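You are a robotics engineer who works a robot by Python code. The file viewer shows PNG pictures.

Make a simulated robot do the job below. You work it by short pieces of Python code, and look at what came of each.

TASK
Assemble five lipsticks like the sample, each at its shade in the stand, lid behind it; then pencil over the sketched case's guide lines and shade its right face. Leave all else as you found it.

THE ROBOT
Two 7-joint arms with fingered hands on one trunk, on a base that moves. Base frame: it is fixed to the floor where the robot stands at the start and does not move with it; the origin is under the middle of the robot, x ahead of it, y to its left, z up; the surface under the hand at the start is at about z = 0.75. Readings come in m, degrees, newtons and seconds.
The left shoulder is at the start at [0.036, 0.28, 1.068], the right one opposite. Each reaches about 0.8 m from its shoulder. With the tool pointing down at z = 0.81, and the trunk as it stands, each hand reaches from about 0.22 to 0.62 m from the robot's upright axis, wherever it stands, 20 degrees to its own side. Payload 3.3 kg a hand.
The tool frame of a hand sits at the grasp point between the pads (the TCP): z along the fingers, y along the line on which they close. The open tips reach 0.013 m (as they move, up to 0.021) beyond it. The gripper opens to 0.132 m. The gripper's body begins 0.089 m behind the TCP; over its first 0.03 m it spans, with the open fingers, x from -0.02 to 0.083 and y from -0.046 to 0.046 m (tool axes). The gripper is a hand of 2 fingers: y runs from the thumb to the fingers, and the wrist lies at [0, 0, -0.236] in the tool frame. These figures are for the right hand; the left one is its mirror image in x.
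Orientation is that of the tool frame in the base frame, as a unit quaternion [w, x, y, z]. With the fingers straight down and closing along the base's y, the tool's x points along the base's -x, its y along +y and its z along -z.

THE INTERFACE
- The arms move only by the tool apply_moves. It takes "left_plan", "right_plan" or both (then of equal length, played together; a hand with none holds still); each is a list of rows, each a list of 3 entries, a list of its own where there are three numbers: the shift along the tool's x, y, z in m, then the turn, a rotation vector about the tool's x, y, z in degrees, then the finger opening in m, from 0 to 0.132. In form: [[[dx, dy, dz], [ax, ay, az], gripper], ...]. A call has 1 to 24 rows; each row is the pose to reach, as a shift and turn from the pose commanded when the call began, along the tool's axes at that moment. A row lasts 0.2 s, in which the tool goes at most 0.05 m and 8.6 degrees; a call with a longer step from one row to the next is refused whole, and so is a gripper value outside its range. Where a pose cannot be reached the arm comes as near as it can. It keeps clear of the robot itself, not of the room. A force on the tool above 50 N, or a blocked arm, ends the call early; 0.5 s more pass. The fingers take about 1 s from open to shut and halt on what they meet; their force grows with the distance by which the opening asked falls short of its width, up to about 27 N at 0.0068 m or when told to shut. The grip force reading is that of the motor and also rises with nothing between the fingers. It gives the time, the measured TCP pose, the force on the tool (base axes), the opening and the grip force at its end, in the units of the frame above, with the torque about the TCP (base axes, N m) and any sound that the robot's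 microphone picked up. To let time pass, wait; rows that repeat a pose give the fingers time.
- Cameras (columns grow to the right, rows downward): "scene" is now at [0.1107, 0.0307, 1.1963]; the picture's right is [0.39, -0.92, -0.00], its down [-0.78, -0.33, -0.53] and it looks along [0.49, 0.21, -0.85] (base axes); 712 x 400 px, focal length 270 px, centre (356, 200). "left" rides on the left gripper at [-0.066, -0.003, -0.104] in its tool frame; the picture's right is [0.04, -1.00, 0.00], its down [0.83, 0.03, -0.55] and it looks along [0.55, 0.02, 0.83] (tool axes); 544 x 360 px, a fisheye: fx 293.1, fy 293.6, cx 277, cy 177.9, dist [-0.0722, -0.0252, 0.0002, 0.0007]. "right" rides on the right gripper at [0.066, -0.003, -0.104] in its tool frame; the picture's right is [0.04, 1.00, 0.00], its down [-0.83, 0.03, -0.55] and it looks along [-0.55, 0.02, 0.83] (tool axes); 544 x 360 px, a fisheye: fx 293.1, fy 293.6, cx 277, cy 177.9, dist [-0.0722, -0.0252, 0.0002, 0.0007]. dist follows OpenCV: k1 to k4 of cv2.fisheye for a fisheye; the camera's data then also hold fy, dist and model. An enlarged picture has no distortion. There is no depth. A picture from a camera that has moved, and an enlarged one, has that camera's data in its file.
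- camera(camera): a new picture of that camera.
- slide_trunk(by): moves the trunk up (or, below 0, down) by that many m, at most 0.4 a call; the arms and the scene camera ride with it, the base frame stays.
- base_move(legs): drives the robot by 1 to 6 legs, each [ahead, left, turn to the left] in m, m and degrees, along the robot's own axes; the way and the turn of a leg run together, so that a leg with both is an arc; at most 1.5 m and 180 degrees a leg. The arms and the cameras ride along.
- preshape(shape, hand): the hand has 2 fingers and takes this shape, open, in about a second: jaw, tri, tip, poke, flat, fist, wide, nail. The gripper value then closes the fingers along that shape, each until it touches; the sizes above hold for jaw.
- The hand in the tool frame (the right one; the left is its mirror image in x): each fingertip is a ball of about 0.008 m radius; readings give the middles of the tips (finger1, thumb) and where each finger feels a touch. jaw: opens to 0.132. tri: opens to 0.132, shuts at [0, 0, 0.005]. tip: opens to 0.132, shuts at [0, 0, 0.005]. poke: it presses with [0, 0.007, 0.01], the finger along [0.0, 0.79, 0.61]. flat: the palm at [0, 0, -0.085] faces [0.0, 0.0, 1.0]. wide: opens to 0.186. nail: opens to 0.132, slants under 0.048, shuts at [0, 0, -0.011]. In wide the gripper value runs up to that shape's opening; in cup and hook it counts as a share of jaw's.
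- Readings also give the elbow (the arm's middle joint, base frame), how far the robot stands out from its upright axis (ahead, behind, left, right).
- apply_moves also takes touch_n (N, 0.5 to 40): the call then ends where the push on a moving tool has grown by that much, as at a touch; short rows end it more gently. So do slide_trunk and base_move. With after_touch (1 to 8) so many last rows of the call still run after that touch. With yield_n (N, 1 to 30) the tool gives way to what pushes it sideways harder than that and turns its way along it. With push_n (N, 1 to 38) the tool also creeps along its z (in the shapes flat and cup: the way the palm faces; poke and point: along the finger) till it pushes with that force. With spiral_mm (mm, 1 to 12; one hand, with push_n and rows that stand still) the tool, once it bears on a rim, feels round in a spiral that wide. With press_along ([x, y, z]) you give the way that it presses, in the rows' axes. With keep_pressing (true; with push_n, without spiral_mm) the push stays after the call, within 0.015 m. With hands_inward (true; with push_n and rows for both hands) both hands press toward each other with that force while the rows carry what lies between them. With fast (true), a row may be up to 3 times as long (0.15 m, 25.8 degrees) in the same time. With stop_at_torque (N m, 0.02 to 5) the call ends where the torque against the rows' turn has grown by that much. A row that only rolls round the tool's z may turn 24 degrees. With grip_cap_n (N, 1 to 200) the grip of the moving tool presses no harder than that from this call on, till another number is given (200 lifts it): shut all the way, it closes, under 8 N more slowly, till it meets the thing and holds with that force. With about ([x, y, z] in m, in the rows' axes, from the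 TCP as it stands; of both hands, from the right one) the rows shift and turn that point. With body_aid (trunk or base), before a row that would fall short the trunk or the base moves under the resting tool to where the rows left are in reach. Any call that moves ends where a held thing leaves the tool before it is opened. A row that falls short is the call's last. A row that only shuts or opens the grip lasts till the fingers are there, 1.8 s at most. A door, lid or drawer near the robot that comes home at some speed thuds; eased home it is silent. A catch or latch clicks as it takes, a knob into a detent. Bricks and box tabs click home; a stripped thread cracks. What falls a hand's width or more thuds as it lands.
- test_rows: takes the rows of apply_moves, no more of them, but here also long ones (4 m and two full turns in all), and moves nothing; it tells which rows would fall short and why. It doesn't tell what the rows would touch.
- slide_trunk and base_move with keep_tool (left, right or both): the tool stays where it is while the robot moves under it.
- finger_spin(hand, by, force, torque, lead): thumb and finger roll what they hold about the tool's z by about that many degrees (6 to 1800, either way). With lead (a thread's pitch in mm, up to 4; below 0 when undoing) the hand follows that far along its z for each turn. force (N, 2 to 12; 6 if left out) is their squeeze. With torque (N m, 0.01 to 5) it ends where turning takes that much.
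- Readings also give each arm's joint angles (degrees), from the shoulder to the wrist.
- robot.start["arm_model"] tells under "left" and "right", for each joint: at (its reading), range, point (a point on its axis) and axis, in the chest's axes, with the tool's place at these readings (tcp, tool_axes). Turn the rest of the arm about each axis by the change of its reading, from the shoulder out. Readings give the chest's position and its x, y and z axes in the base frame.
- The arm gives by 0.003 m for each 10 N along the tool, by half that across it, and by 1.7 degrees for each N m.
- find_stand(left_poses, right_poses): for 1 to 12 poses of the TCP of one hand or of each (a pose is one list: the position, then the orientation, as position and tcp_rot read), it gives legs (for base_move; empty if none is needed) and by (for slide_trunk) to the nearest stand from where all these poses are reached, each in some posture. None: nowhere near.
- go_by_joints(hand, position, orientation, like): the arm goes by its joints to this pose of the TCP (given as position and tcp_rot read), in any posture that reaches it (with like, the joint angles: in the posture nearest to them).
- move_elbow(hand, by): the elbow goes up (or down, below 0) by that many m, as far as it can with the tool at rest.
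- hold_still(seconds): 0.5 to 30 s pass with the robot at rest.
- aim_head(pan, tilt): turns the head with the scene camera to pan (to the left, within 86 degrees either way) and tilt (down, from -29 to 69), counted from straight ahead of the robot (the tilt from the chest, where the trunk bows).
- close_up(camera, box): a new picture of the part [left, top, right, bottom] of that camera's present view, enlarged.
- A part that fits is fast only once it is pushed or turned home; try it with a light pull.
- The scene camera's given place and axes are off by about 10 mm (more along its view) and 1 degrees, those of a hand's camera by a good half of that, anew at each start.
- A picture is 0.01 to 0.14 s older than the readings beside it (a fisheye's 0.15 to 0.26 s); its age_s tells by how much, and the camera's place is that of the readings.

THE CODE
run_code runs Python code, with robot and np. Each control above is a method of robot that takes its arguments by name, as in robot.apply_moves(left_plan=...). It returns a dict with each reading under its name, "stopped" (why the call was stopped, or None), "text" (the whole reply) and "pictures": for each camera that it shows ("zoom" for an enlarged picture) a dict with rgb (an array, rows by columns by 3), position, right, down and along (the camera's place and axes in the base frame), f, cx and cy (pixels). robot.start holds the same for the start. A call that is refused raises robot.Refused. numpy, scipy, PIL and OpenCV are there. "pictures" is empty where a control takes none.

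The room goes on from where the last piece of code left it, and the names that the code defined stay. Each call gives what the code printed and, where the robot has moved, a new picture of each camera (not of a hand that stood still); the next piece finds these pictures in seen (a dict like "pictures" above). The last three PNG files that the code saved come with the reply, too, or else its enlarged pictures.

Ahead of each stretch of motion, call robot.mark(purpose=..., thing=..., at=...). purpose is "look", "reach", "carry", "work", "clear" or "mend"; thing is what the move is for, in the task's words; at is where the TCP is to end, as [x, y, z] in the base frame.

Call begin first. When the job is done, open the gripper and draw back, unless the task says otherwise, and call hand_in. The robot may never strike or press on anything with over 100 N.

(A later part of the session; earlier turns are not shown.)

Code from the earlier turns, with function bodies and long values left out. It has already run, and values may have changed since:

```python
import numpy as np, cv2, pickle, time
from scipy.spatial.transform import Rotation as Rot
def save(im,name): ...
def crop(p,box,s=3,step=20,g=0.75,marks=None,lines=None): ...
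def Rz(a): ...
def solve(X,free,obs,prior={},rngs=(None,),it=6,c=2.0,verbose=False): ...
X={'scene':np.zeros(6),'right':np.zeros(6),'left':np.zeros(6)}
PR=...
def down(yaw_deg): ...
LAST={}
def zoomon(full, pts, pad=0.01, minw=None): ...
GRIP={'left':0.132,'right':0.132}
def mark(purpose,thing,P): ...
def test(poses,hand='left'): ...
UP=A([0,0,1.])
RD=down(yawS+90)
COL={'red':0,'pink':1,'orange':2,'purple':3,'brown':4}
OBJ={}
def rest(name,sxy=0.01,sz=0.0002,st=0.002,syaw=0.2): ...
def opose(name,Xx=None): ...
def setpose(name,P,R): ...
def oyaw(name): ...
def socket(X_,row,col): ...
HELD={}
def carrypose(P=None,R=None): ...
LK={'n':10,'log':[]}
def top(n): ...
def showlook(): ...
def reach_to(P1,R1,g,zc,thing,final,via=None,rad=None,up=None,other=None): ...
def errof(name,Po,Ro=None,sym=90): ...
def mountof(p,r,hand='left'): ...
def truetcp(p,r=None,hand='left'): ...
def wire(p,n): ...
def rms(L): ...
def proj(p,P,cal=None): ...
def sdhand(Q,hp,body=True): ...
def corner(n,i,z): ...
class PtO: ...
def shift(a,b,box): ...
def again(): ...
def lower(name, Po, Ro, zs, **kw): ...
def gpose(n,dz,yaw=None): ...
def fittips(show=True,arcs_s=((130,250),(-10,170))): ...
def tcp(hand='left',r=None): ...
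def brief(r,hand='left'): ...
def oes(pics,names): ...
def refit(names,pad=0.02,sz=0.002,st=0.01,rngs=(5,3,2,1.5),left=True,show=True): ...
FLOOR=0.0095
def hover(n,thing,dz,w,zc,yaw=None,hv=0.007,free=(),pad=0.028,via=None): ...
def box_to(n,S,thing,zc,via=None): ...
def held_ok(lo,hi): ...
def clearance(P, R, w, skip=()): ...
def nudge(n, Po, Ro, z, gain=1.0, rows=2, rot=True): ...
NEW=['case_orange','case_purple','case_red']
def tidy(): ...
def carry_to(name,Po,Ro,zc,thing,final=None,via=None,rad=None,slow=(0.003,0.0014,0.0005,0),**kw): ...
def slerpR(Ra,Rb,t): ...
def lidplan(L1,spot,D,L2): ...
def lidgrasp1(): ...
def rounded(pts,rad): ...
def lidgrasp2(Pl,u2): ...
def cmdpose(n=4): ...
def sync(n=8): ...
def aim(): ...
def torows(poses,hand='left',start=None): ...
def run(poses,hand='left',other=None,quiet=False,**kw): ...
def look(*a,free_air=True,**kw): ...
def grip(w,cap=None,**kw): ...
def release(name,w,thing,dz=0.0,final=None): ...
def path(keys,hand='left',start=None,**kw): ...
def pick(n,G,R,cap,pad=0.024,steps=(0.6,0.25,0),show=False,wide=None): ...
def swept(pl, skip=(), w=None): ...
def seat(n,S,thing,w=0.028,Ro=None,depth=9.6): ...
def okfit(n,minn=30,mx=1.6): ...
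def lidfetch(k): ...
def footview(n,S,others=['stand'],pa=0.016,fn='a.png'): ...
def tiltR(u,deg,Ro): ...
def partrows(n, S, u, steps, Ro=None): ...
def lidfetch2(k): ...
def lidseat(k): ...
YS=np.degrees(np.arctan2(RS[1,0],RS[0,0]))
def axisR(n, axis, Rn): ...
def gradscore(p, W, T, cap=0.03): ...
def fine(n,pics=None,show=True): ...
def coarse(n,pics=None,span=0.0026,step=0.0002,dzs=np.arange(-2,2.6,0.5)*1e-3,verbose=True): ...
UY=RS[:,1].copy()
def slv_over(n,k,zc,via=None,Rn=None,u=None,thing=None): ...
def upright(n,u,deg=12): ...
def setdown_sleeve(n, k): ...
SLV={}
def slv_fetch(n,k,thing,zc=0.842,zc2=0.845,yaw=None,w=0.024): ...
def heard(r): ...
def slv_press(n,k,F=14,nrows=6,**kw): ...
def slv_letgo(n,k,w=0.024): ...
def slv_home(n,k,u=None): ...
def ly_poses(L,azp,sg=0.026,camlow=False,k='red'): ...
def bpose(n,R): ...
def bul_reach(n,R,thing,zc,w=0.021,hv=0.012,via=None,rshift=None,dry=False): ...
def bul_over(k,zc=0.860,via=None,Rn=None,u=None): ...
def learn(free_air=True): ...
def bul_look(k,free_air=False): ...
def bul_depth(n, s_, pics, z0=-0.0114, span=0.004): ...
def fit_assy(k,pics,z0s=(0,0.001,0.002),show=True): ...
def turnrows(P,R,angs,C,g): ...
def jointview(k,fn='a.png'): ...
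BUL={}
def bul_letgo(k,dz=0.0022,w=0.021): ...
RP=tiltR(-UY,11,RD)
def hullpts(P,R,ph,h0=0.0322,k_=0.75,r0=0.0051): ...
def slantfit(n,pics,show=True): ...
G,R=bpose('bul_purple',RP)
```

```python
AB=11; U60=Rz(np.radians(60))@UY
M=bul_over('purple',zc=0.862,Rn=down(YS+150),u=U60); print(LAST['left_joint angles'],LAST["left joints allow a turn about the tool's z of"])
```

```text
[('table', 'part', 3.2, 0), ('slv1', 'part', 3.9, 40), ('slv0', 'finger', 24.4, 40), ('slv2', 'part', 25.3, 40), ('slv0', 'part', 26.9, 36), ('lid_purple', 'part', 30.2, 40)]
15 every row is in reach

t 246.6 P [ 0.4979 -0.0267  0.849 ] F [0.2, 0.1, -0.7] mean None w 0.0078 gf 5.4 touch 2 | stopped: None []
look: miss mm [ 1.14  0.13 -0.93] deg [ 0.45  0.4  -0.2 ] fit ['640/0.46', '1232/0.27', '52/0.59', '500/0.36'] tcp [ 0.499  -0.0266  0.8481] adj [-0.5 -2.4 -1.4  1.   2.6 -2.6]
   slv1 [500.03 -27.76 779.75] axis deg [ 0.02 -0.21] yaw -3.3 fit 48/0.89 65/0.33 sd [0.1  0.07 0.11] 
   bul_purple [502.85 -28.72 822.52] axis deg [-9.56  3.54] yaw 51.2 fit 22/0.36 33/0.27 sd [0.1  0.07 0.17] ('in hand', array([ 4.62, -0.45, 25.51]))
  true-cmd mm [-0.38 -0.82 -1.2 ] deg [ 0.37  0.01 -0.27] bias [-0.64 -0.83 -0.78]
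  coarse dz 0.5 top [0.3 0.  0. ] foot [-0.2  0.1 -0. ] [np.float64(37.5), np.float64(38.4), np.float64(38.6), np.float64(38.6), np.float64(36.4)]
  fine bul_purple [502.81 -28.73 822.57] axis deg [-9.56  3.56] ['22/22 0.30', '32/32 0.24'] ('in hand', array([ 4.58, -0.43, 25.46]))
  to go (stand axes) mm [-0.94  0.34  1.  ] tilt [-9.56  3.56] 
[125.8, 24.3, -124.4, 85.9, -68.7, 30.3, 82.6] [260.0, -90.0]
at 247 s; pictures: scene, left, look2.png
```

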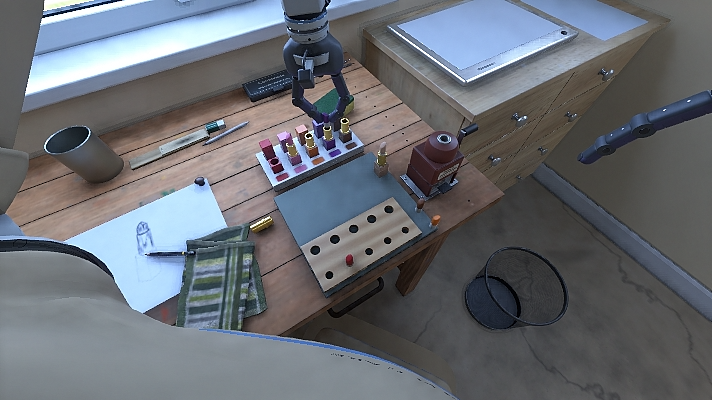

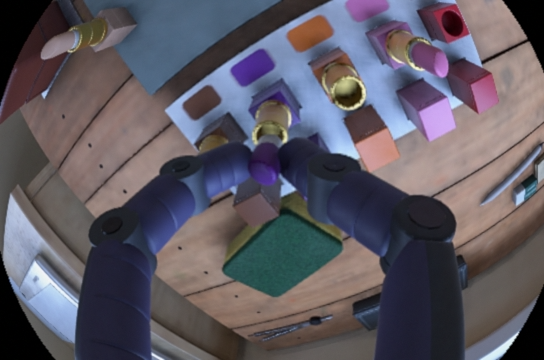

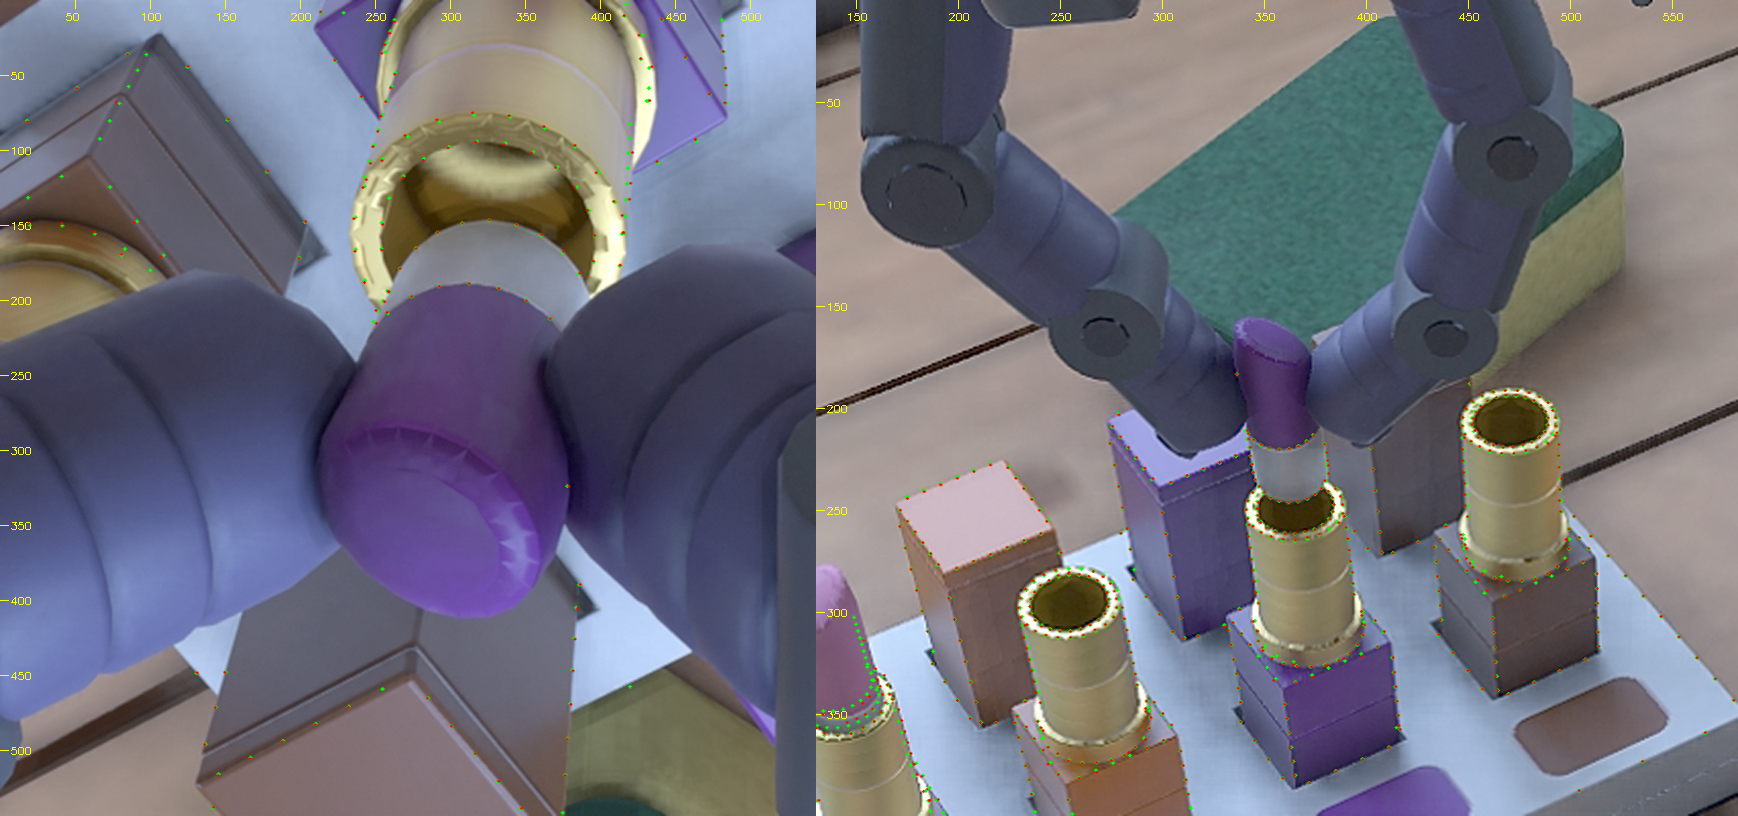

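```python
ims=[];ims2=[]
for s_,n_ in ((SLV['pink'],'bul_pink'),('slv_s','bul_s')):
    pt=top(s_)+UP*0.003
    z_=zoomon(LK['FS'],[pt],0.008); u=proj(z_,pt)[0]; ims.append(crop(z_,[int(u[0]-60),int(u[1]-85),int(u[0]+60),int(u[1]+55)],s=5,step=100,g=0.6))
    z2=zoomon(LK['FL'],[pt],0.02); u=proj(z2,pt)[0]; ims2.append(cv2.resize(crop(z2,[0,0,z2['rgb'].shape[1],z2['rgb'].shape[0]],s=1.2,step=100,g=0.6),(600,600)))
    globals()['zz_'+n_]=(z_,z2)
save(np.vstack([np.hstack(ims),np.hstack(ims2)]),'a.png')
```

```text
at 247 s; pictures: a.png
```

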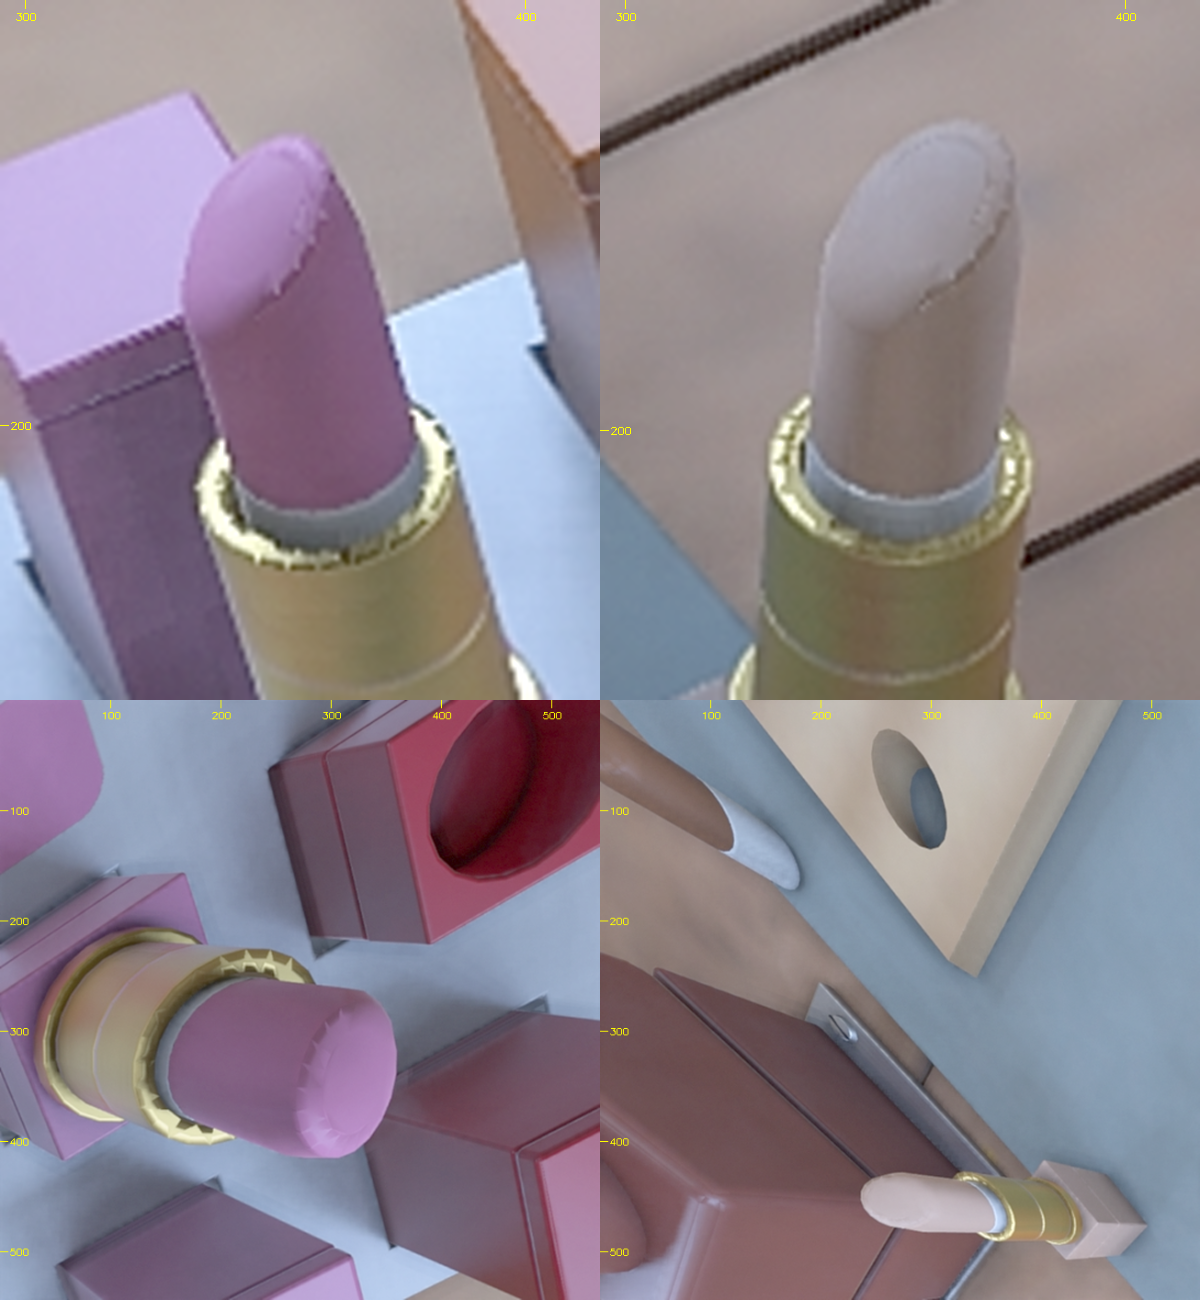

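```python
BUL_IN=[(-1.8,3.0,11),(-1.6,1.0,11),(-0.9,0.35,11),(0.2,-0.05,11),(0.8,-0.6,10.5),(0.6,-1.6,8.5),(0.3,-3,5),(0.1,-4.4,2),(0,-5.8,0),(0,-7.8,0),(0,-9.6,0)]
n='bul_purple'; Ro=upright(n,U60,AB); M=top(SLV['purple'])
r=run(partrows(n,M,U60,BUL_IN,Ro),touch_n=2.5); carrypose(); z=(opose(n)[0]-M)[2]; print('foot',z*1000,heard(r))
if z<-0.008:
    P1,R1=aim(); g=GRIP['left']; S0=socket(X,0,COL['purple'])
    angs=list(np.cumsum([3,6]+[8.4]*19+[7,4.4])); rows=[(P1,R1,g)]+turnrows(P1,R1,angs,M*0.6+S0*0.4,g)
    print(angs[-1],len(rows),swept([(p,r_,0.009) for p,r_,_ in rows],skip=[SLV['purple']]), test(rows).split('left fing')[0], (R1.T@-UP).round(3))
```

```text
t 249.7 P [ 0.5006 -0.0274  0.8348] F [0.2, 1.1, -0.1] mean None w 0.0078 gf 5.4 touch 2 | stopped: None []
foot -9.600000000000165 []
180.00000000000006 24 [('slv2', 'finger', 13.8, 19), ('slv0', 'finger', 14.6, 19), ('case_purple', 'part', 17.5, 7), ('lid_purple', 'finger', 22.0, 8), ('lid_purple', 'part', 24.5, 0), ('slv2', 'part', 26.2, 9)] left hand would fall short: row 24 (row 24: joint 5, 7 at its end (1 is at the shoulder); short by 0.002 m and 86.0 degrees; another posture of the arm reaches the last pose; with body_aid the robot looks for a place from which the rows are in reach)
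 [ 0.189 -0.042  0.981]
at 250 s; pictures: scene, left
```

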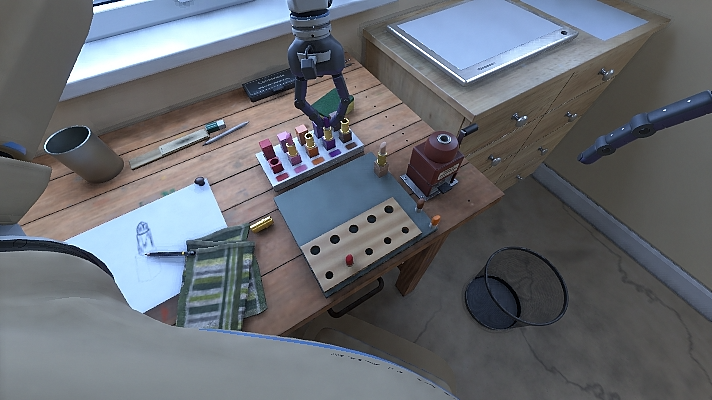

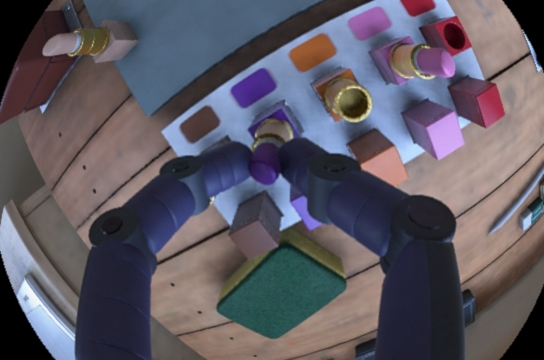

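```python
angs=list(np.cumsum([3,6]+[8.2]*19+[6,3.2])); rows=[(P1,R1,g)]+turnrows(P1,R1,angs,M*0.6+S0*0.4,g)
t=test(rows).split('left fing')[0]; print(angs[-1],t); assert 'every row' in t
mark('work','seat the purple bullet and turn its slant round',rows[-1][0])
r=run(rows,push_n=4,press_along=[float(v) for v in R1.T@-UP],grip_cap_n=6); print(heard(r),LAST['left_ft_torque'],LAST['left_position'],LAST['left_touch'])
```

```text
173.99999999999997 every row is in reach

t 254.8 P [ 0.499  -0.0279  0.8301] F [-0.8, 0.2, 3.4] mean None w 0.0079 gf 6.4 touch 2 | stopped: None []
[] [0.02, -0.03, -0.01] [0.4985, -0.0281, 0.8321] [[0.0002, 0.0073, 0.0051], [0.0015, -0.0053, 0.004]]
at 255 s; pictures: scene, left
```

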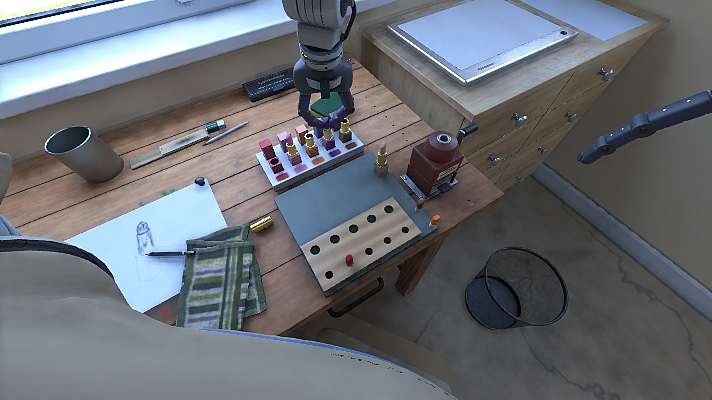

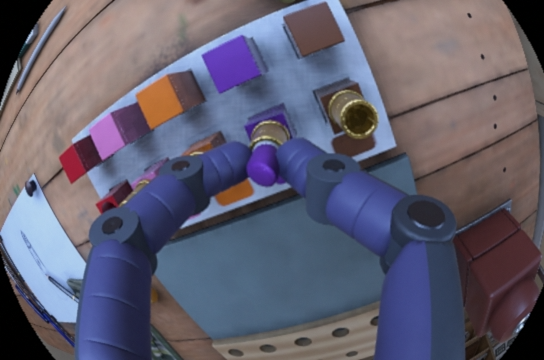

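```python
HELD.clear(); s_=SLV['purple']
look([top(s_),opose('case_purple')[0]],skip=[n,s_,'case_purple'],pad=0.012,show=False,free_air=False,wait=False)
fit_assy('purple',[LK['tl'],LK['ts']],z0s=(0,)); print('depth',bul_depth(n,s_,[LK['tl']])*1000,bul_depth(n,s_,[LK['ts']])*1000); jointview('purple','b.png')
bul_letgo('purple',dz=0.0020)
HB=0.022; RB=down(YS+90+15)
bul_reach('bul_brown',RB,'brown bullet',0.875,w=0.020,dry=True)
```

```text
look: miss mm [-0.03 -0.04  2.15] deg [-0.18  0.14  2.58] fit ['597/0.35', '1169/0.29', '4/1.20', '659/0.37'] tcp [ 0.4989 -0.028   0.8323] adj [ 0.   2.   0.1  3.3 -4.8 38.3]
  true-cmd mm [-0.67 -0.87  1.37] deg [ 0.   -0.01  2.39] bias [-0.64 -0.83 -0.78]
  z0 0.0 -> [ 0.68 -0.09 -0.72] [-0.17 -0.58] score 98.2
depth -7.400000000000015 -10.500000000000009
t 256.0 P [ 0.499  -0.0279  0.8321] F [-0.3, 0.0, 0.7] mean None w 0.022 gf 0.0 touch 0 | stopped: None []
[('bul_purple', 'finger', 2.0, 0), ('bul_brown', 'finger', 3.0, 44), ('bul_orange', 'finger', 3.9, 44), ('slv1', 'finger', 7.2, 0), ('slv2', 'finger', 11.0, 0), ('slv0', 'finger', 13.5, 0)]
22 every row is in reach
at 256 s; pictures: scene, left, b.png
```

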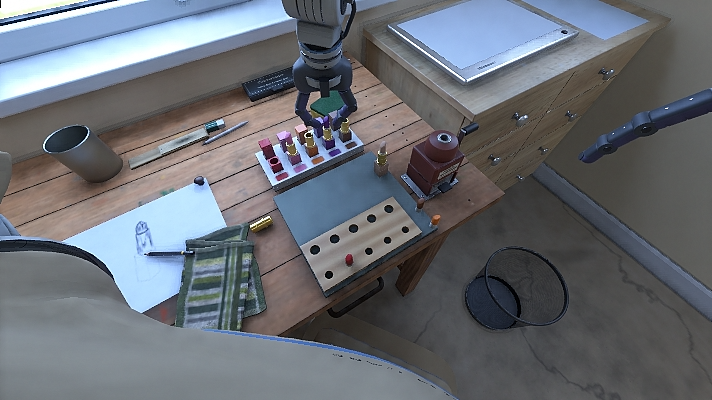

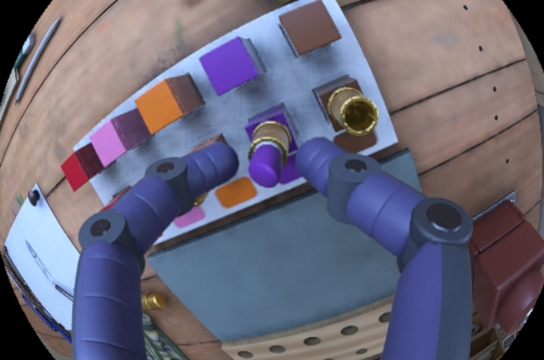

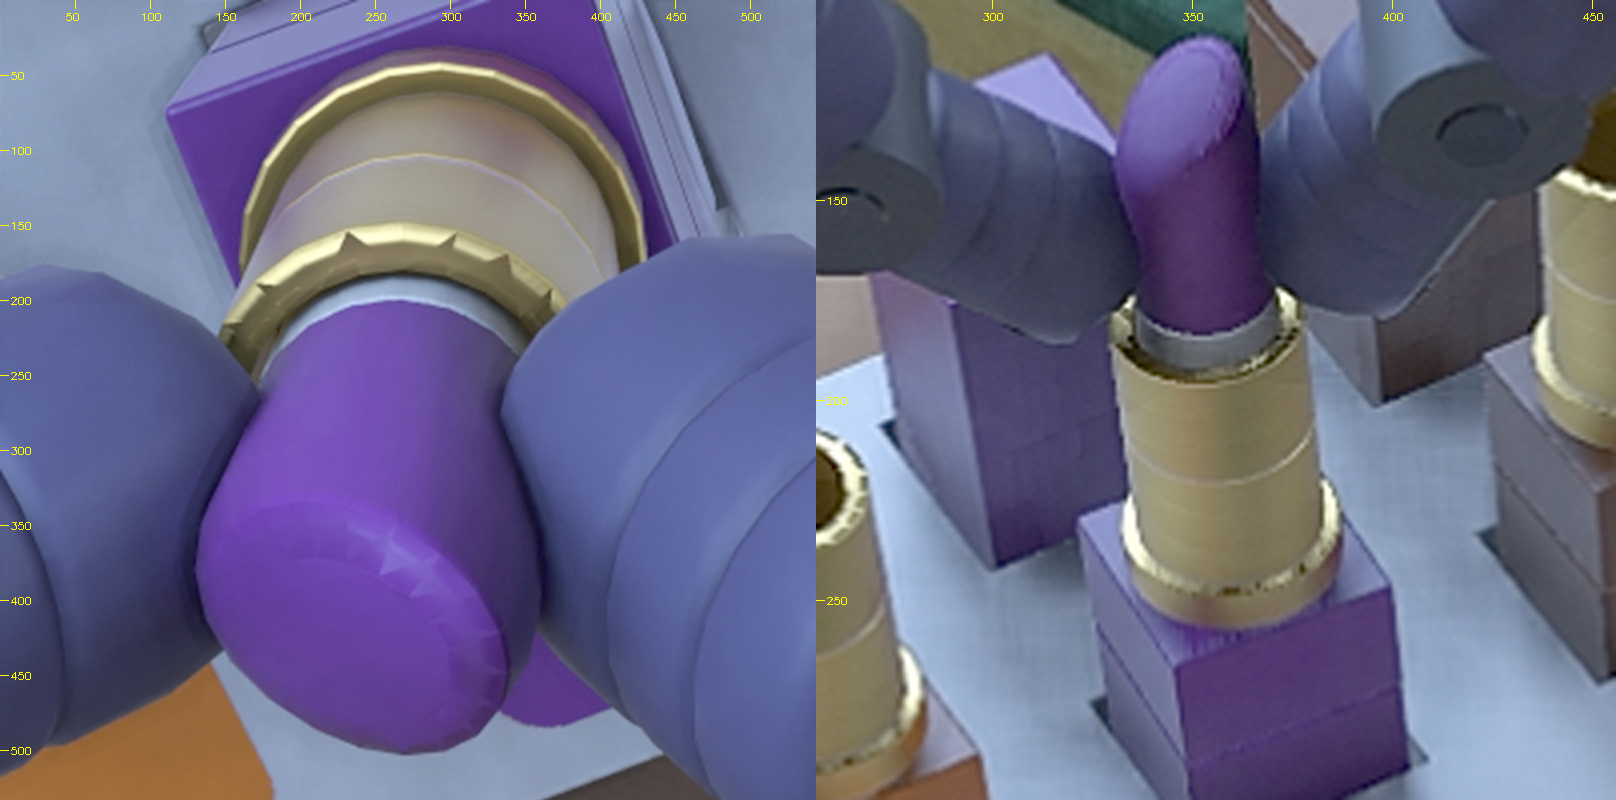

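```python
X[LK['al']]=np.zeros(6)
for yw in (15,25,35,45):
    R=down(YS+90+yw); G,_=bpose('bul_brown',R); print(yw,swept([(G,R,0.02)],skip=['bul_brown'])[:3])
RB=down(YS+90+35)
G,R=bul_reach('bul_brown',RB,'brown bullet',0.875,w=0.020)
azb=slantfit('bul_brown',[LK['tl'],LK['ts']])
```

```text
15 [('bul_orange', 'finger', -4.2, 0), ('sharpener', 'body', 12.0, 0), ('rack', 'finger', 20.2, 0)]
25 [('bul_orange', 'finger', 1.0, 0), ('sharpener', 'body', 11.9, 0), ('rack', 'finger', 17.6, 0)]
35 [('bul_orange', 'finger', 6.6, 0), ('sharpener', 'body', 13.4, 0), ('rack', 'finger', 15.3, 0)]
45 [('bul_orange', 'finger', 12.4, 0), ('rack', 'finger', 13.3, 0), ('sharpener', 'body', 15.7, 0)]
[('bul_purple', 'finger', 2.0, 0), ('bul_brown', 'finger', 3.0, 49), ('slv1', 'finger', 7.2, 0), ('bul_orange', 'finger', 10.2, 49), ('slv2', 'finger', 11.0, 0), ('slv0', 'finger', 13.5, 0)]
25 every row is in reach

t 262.5 P [ 0.2888 -0.1314  0.7956] F [0.1, -0.2, 1.1] mean None w 0.0213 gf 0.0 touch 0 | stopped: None []
look: miss mm [-0.16 -0.07 -0.41] deg [ 0.21 -0.34  0.26] fit ['143/0.18', '1279/0.28', '0/0.00', '125/0.17'] tcp [ 0.2887 -0.1315  0.7952] adj [-2.2 -1.8 -1.4  0.1 -3.2 -2.9]
   bul_brown [ 288.92 -131.14  757.46] axis deg [-0.08 -0.  ] yaw 2.8 fit 54/0.77 33/0.26 sd [0.07 0.08 0.17] 
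  true-cmd mm [-0.8  -0.9  -1.19] deg [ 0.39 -0.49  0.07] bias [-0.81 -0.87 -0.84]
  to go [-0.19 -0.1  11.54]
bul_brown tip az -180 h0 33.0 k 0.8 [-180, -180, -172, -172, 172, -164, -172, -172]
at 263 s; pictures: scene, left, look1.png, slant.png
```

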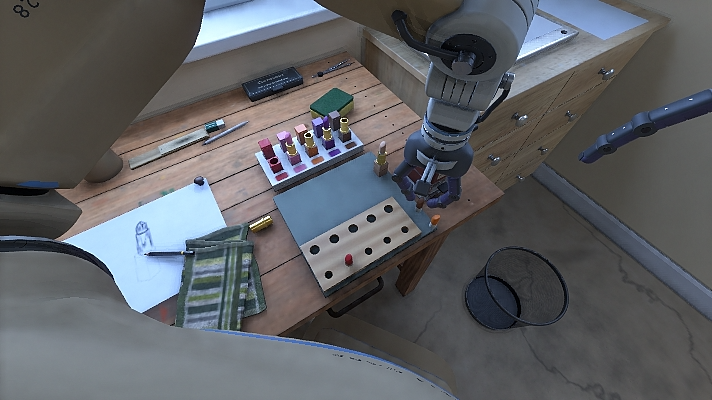

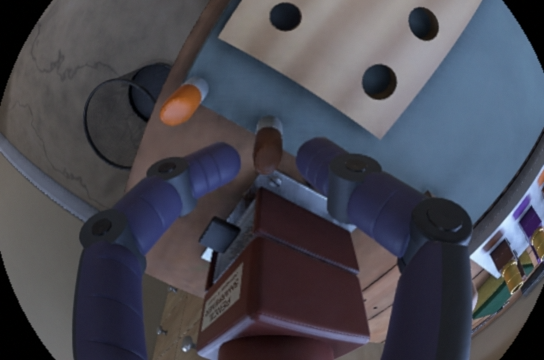

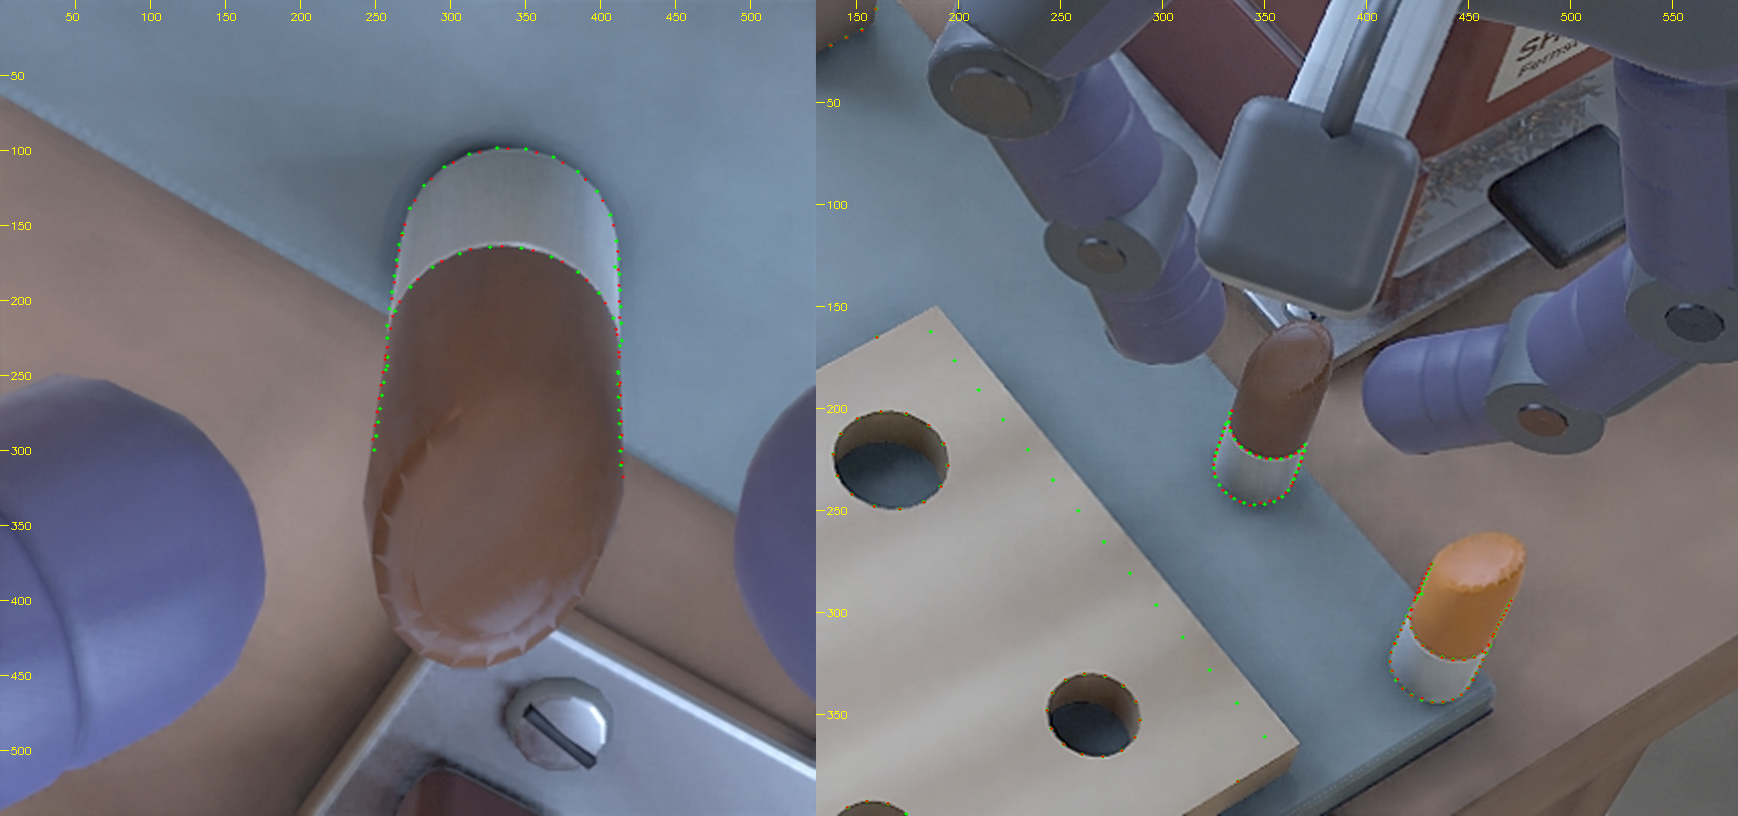

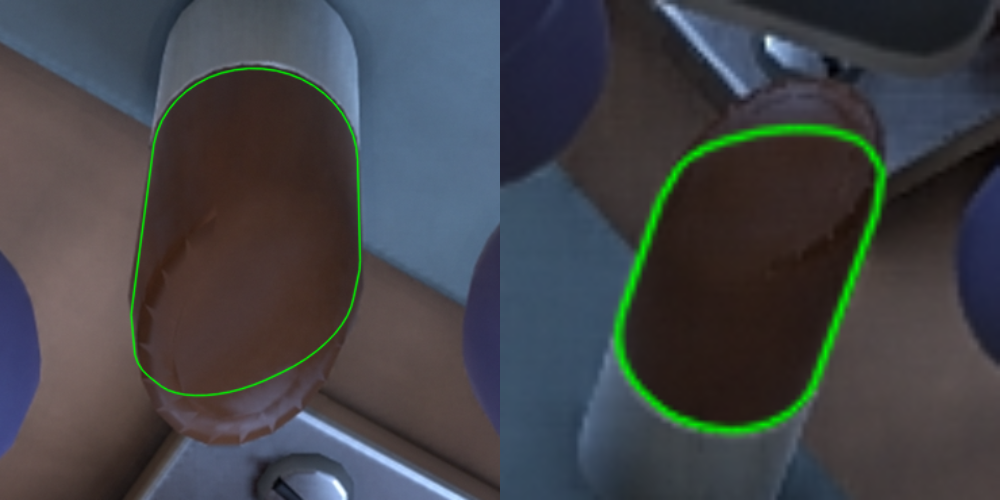

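```python
X['d_rack'][6]=0.098
pick('bul_brown',G,R,5,pad=0.018); print(LAST['left_touch']); assert held_ok(0.008,0.013)
AB=13; U35=Rz(np.radians(35))@UY
M=bul_over('brown',zc=0.864,Rn=RB,u=U35,via=[([0.385,-0.035,0.868],RB,None)])
```

```text
t 265.0 P [ 0.2887 -0.1312  0.7837] F [-0.7, -0.1, -0.3] mean None w 0.0084 gf 5.3 touch 2 | stopped: None []
look: miss mm [ 0.49  0.05 -0.43] deg [-0.33 -0.22 -0.22] fit ['183/0.20', '1291/0.27', '0/0.00', '139/0.15'] tcp [ 0.2892 -0.1312  0.7832] adj [-2.  -0.3 -2.4 -1.  -5.2 -1. ]
   bul_brown [ 289.22 -130.95  758.26] axis deg [-0.18  0.56] yaw 2.9 fit 30/0.26 9/0.45 sd [0.16 0.2  0.51] ('in hand', array([-0.29, -0.22, 24.96]))
  true-cmd mm [-0.32 -0.82 -1.27] deg [-0.02 -0.58 -0.25] bias [-0.57 -0.84 -0.94]
[[0.0005, 0.0061, 0.0046], [-0.0005, -0.0055, 0.0039]]
[('slv2', 'part', 3.6, 35), ('bul_orange', 'finger', 7.9, 0), ('table', 'part', 11.7, 0), ('sharpener', 'body', 15.2, 0), ('bul_purple', 'finger', 17.2, 35), ('sharpener', 'finger', 22.6, 9)]
14 every row is in reach

t 268.9 P [ 0.5032 -0.0653  0.848 ] F [0.4, 0.0, -0.9] mean None w 0.0074 gf 5.1 touch 2 | stopped: None []
look: miss mm [0.28 0.7  1.73] deg [-0.17  0.16 -0.1 ] fit ['527/0.63', '1219/0.29', '11/0.23', '396/0.58'] tcp [ 0.5035 -0.0646  0.8497] adj [-0.8 -0.9 -0.9 -5.  -0.5 -2.2]
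   slv2 [505.82 -67.23 779.89] axis deg [-0.02 -0.2 ] yaw -1.2 fit 41/0.57 68/0.36 sd [0.11 0.08 0.11] 
   bul_brown [507.99 -68.51 824.56] axis deg [-9.28  8.42] yaw 2.8 fit 28/0.75 30/0.42 sd [0.11 0.1  0.18] ('in hand', array([ 0.15, -0.47, 25.82]))
  true-cmd mm [-0.29 -0.14  0.79] deg [-0.06 -0.33 -0.26] bias [-0.52 -0.49  0.05]
  coarse dz 0.0 top [0.2 0.  0. ] foot [0. 0. 0.] [np.float64(42.2), np.float64(43.5), np.float64(43.8), np.float64(42.4), np.float64(40.5)]
  fine bul_brown [508.   -68.52 824.55] axis deg [-9.28  8.42] ['28/28 0.74', '30/31 0.43'] ('in hand', array([ 0.16, -0.47, 25.84]))
  to go (stand axes) mm [-0.87 -0.05 -0.84] tilt [-9.28  8.42]
at 269 s; pictures: scene, left, look0.png
```

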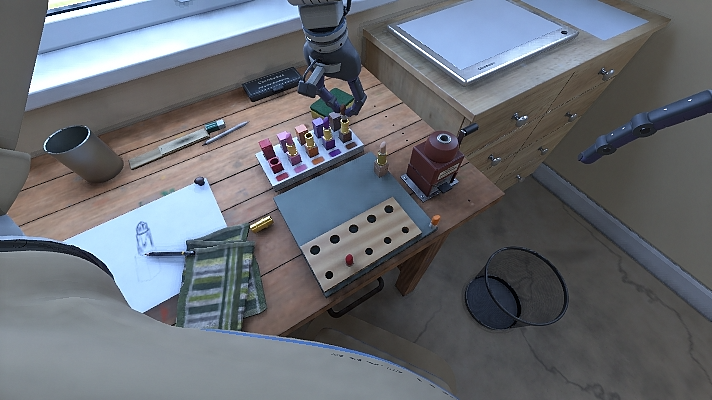

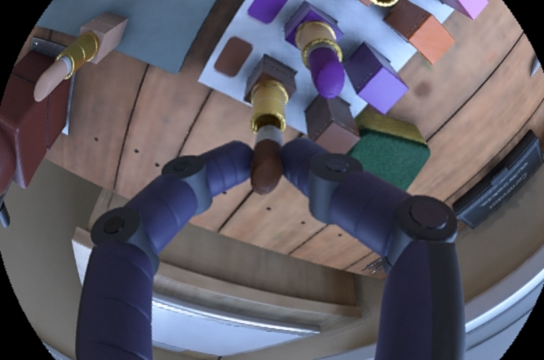

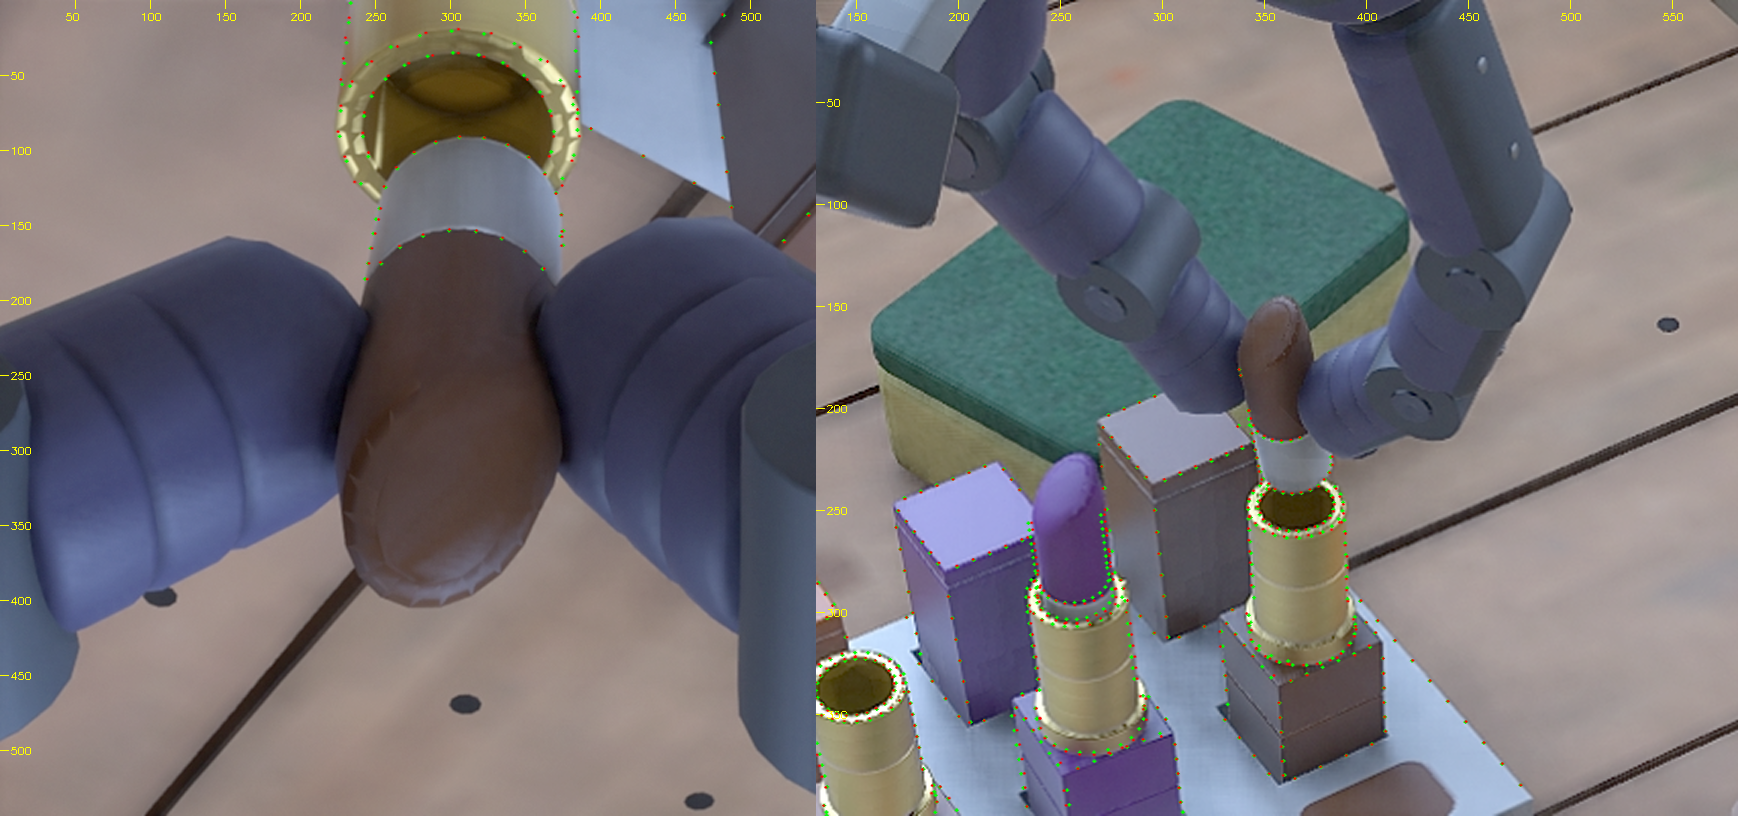

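```python
def restand(show=True):
    names=['stand']+[m for m in OBJ if m.startswith(('case_','lid_')) and m!='case_s']+list(SLV.values())+['bul_'+k for k in BUL]
    old={m:opose(m) for m in names}; FS=LK['FS']
    pics=[zoomon(FS,[socket(X,r_,c_)+UP*h_ for r_ in (0,1) for c_ in cs for h_ in (0,0.06)],0.015) for cs in ((0,2),(2,4))]+[LK['wl'],LK['ws'],LK['tl']]
    for p in pics: p['hp']=LK['tl']['hp']
    for m in names: rest(m,sxy=0.001,sz=0.0001,st=0.001,syaw=0.03)
    of=oes(pics,[m for m in OBJ if m not in HELD]); solve(X,['o_'+m for m in names]+[LK['as'],LK['al']],of,PR,rngs=(3,2,1.5),it=3)
    for m in names:
        P,R=opose(m); rest(m)
        if show: print('  ',m,((P-old[m][0])*1000).round(2),'dyaw %.2f'%np.degrees(Rot.from_matrix(R@old[m][1].T).as_rotvec()[2]))
    print([ '%.2f'%np.median(np.abs(np.concatenate([o.res(X)*o.sig for o in of if o.p is p]))) for p in pics])
restand()
RS=opose('stand')[1]; print(np.degrees(np.arctan2(RS[1,0],RS[0,0])))
look([top('bul_brown'),top(SLV['brown'])],free=[SLV['brown']],pad=0.016,wait=False,rngs=(3,2,1.5,1.5),show=False); errof('bul_brown',top(SLV['brown'])-U35*0.0019+UP*0.005)
```

```text
stand [-0.13 -0.12  0.09] dyaw -0.02
   case_pink [-0.44 -0.26 -0.02] dyaw 4.53
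   case_brown [-0.22  0.09  0.09] dyaw 0.05
   case_orange [-0.18 -0.05  0.13] dyaw -0.08
   case_red [ 0.01 -0.22  0.03] dyaw -0.16
   case_purple [-0.79 -0.14  0.16] dyaw -3.24
   lid_red [-0.11 -0.19  0.03] dyaw -0.32
   lid_brown [ 0.09 -0.02  0.05] dyaw 0.17
   lid_purple [ 0.16 -0.15 -0.08] dyaw -0.12
   lid_orange [ 0.03 -0.05 -0.08] dyaw 0.00
   lid_pink [ 0.29 -0.1  -0.21] dyaw -0.15
   slvfar [-1.14 -0.28  0.  ] dyaw 0.01
   slv2 [-0.18 -0.04  0.1 ] dyaw 0.04
   slv1 [-0.95 -0.3  -0.02] dyaw 0.00
   slv0 [ 0.16  0.09 -0.06] dyaw 0.02
   bul_pink [-1.5  -0.72  0.  ] dyaw -0.02
   bul_purple [-0.86 -0.63  0.  ] dyaw -0.07
['0.33', '0.33', '0.38', '0.22', '0.82']
9.830620900578282
look: miss mm [-0.2  -0.32  0.04] deg [ 0.14 -0.07  0.01] fit ['529/0.41', '1212/0.23', '13/1.31', '409/0.34'] tcp [ 0.5033 -0.065   0.8497] adj [-1.1 -1.4 -0.8 -2.6 -1.7 -2.1]
   slv2 [505.67 -67.2  779.97] axis deg [-0.04 -0.38] yaw 1.5 fit 44/1.05 70/0.33 sd [0.11 0.08 0.11] 
   bul_brown [507.82 -68.72 824.65] axis deg [-9.44  8.33] yaw 3.9 fit 29/0.60 31/0.34 sd [0.11 0.1  0.17] ('in hand', array([ 0.12, -0.51, 25.76]))
  true-cmd mm [-0.49 -0.46  0.83] deg [ 0.08 -0.4  -0.26] bias [-0.58 -0.6   0.18]
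  to go (stand axes) mm [-0.85  0.06 -0.86] tilt [-9.44  8.33]
at 269 s; pictures: 1291_zoom.png, 1292_zoom.png, 1293_zoom.png
```

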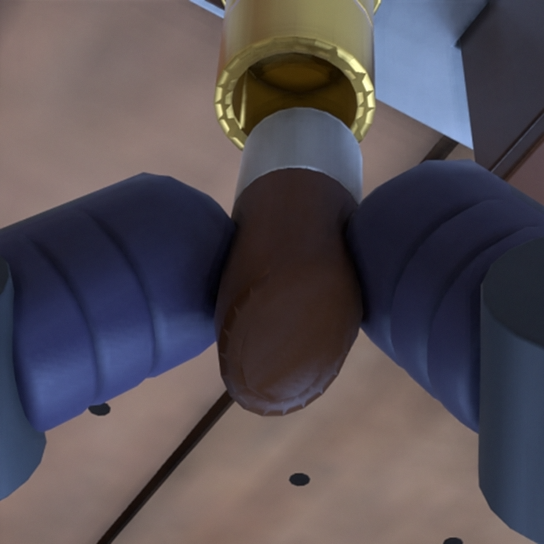

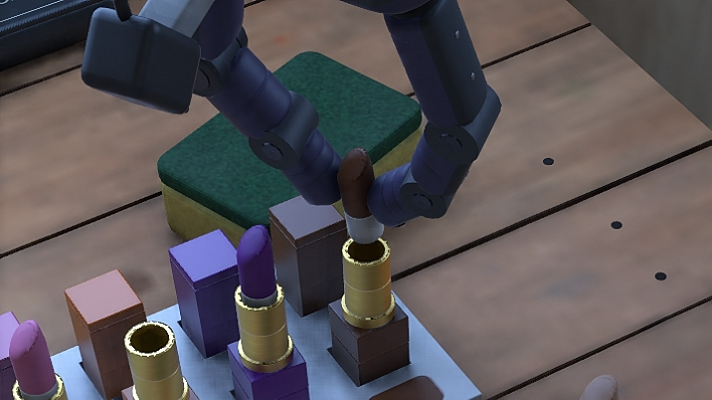

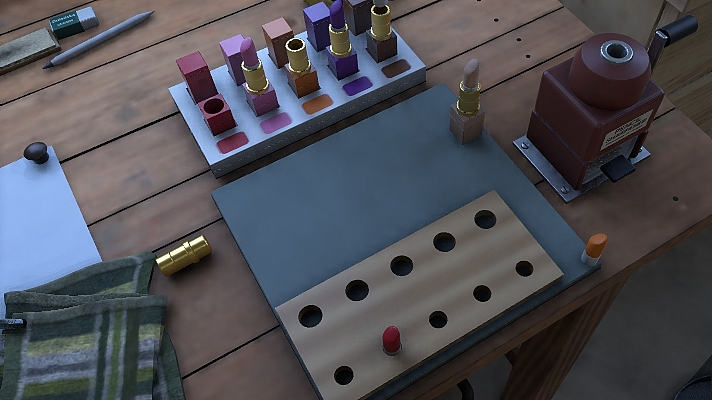

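```python
def bul_in(k,u):
    n='bul_'+k; a_=AB; rows=[(-1.9,3.0,a_),(-1.7,1.1,a_),(-0.9,0.45,a_),(0.2,0.0,a_),(0.85,-0.6,a_*0.94),(0.65,-1.7,a_*0.75),(0.3,-3,a_*0.48),(0.1,-4.6,a_*0.22),(0,-6.4,a_*0.05),(0,-8.8,0),(0,-10.6,0),(0,-11.8,0)]
    Ro=upright(n,u,AB); M=top(SLV[k]); r=run(partrows(n,M,u,rows,Ro),touch_n=3); carrypose(); z=(opose(n)[0]-M)[2]; print('  foot',z*1000,heard(r))
    if z>-0.0085: print('NOT IN'); return False
    bul_letgo(k,dz=0); NEW.extend([n,SLV[k],'case_'+k]); return True
ok=bul_in('brown',U35)
if ok:
    for yw in (-10,-20,-30,-40):
        R=down(YS+90+yw); G,_=bpose('bul_orange',R); print(yw,swept([(G,R,0.02)],skip=['bul_orange'])[:3])
    RO=down(YS+90-25); G,R=bul_reach('bul_orange',RO,'orange bullet',0.876,w=0.020,via=[([0.385,-0.04,0.876],down(YS+90+5),0.02)]); tidy()
    azo=slantfit('bul_orange',[LK['tl'],LK['ts']])
```

```text
t 272.8 P [ 0.5057 -0.0669  0.8341] F [0.5, -0.1, 1.2] mean None w 0.0073 gf 5.1 touch 2 | stopped: stopped in row 12 (left hand): the force on the tool changed by as much as was asked; the commanded pose now lies on the row's line, as far along as the tool got []
  foot -10.45141824227358 []
t 273.8 P [ 0.5057 -0.0669  0.8341] F [0.5, 1.3, -0.4] mean [0.02, -0.24, 0.88] w 0.0196 gf 0.0 touch 0 | stopped: None []
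-10 [('sharpener', 'finger', 10.8, 0), ('table', 'finger', 20.4, 0), ('rack', 'finger', 23.3, 0)]
-20 [('sharpener', 'finger', 3.8, 0), ('table', 'finger', 20.4, 0), ('rack', 'finger', 20.6, 0)]
-30 [('sharpener', 'finger', 0.4, 0), ('rack', 'finger', 18.0, 0), ('table', 'finger', 20.4, 0)]
-40 [('sharpener', 'finger', 3.5, 0), ('rack', 'finger', 15.3, 0), ('table', 'finger', 20.4, 0)]
[('sharpener', 'finger', 1.4, 31), ('bul_orange', 'finger', 3.0, 34), ('bul_brown', 'finger', 3.3, 0), ('slv2', 'finger', 8.8, 0), ('bul_purple', 'finger', 18.1, 0), ('slv1', 'finger', 20.3, 0)]
14 every row is in reach

t 277.7 P [ 0.2497 -0.139   0.7955] F [0.4, -0.3, -0.4] mean None w 0.0183 gf 0.0 touch 0 | stopped: None []
look: miss mm [-1.7  -0.4  -2.86] deg [0.01 0.28 0.14] fit ['61/0.17', '1236/0.24', '0/0.00', '63/0.10'] tcp [ 0.248  -0.1394  0.7926] adj [-2.  -0.  -0.6  2.1 -0.8 -1. ]
   bul_orange [ 249.8  -139.03  757.35] axis deg [0.04 0.05] yaw 8.5 fit 54/0.76 39/0.28 sd [0.07 0.1  0.15] 
  true-cmd mm [-2.28 -1.   -2.68] deg [ 0.06 -0.12 -0.11] bias [-1.47 -0.85 -1.48]
  to go [-0.98 -1.49  9.07]
   case_pink [485.42  51.81 759.73] axis [ 0.02 -0.03] yaw 10.5 n 33 med 0.36 sd [0.18 0.06 0.1 ]
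   case_brown [505.68 -66.92 759.91] axis [-0.04 -0.02] yaw 9.1 n 64 med 0.24 sd [0.15 0.07 0.1 ]
   case_purple [499.34 -26.86 759.92] axis [ 0.02 -0.01] yaw 5.8 n 34 med 0.19 sd [0.17 0.07 0.1 ]
   case_orange [493.04  12.59 759.9 ] axis [ 0.02 -0.02] yaw 9.6 n 34 med 0.30 sd [0.17 0.07 0.1 ]
   bul_brown [505.64 -67.68 807.92] axis [0.   0.01] yaw -0.0 n 35 med 0.42 sd [0.19 0.09 0.1 ]
   slv2 [505.36 -67.25 779.9 ] axis [-0.   -0.08] yaw -0.0 n 63 med 0.35 sd [0.16 0.09 0.1 ]
   case_brown [505.68 -66.92 759.91] axis [-0.04 -0.02] yaw 9.1 n 64 med 0.24 sd [0.15 0.07 0.1 ]
bul_orange tip az 116 h0 31.5 k 0.8 [116, 124, 132, 108, 100, 140, 116, 124]
at 278 s; pictures: scene, left, look2.png, slant.png
```

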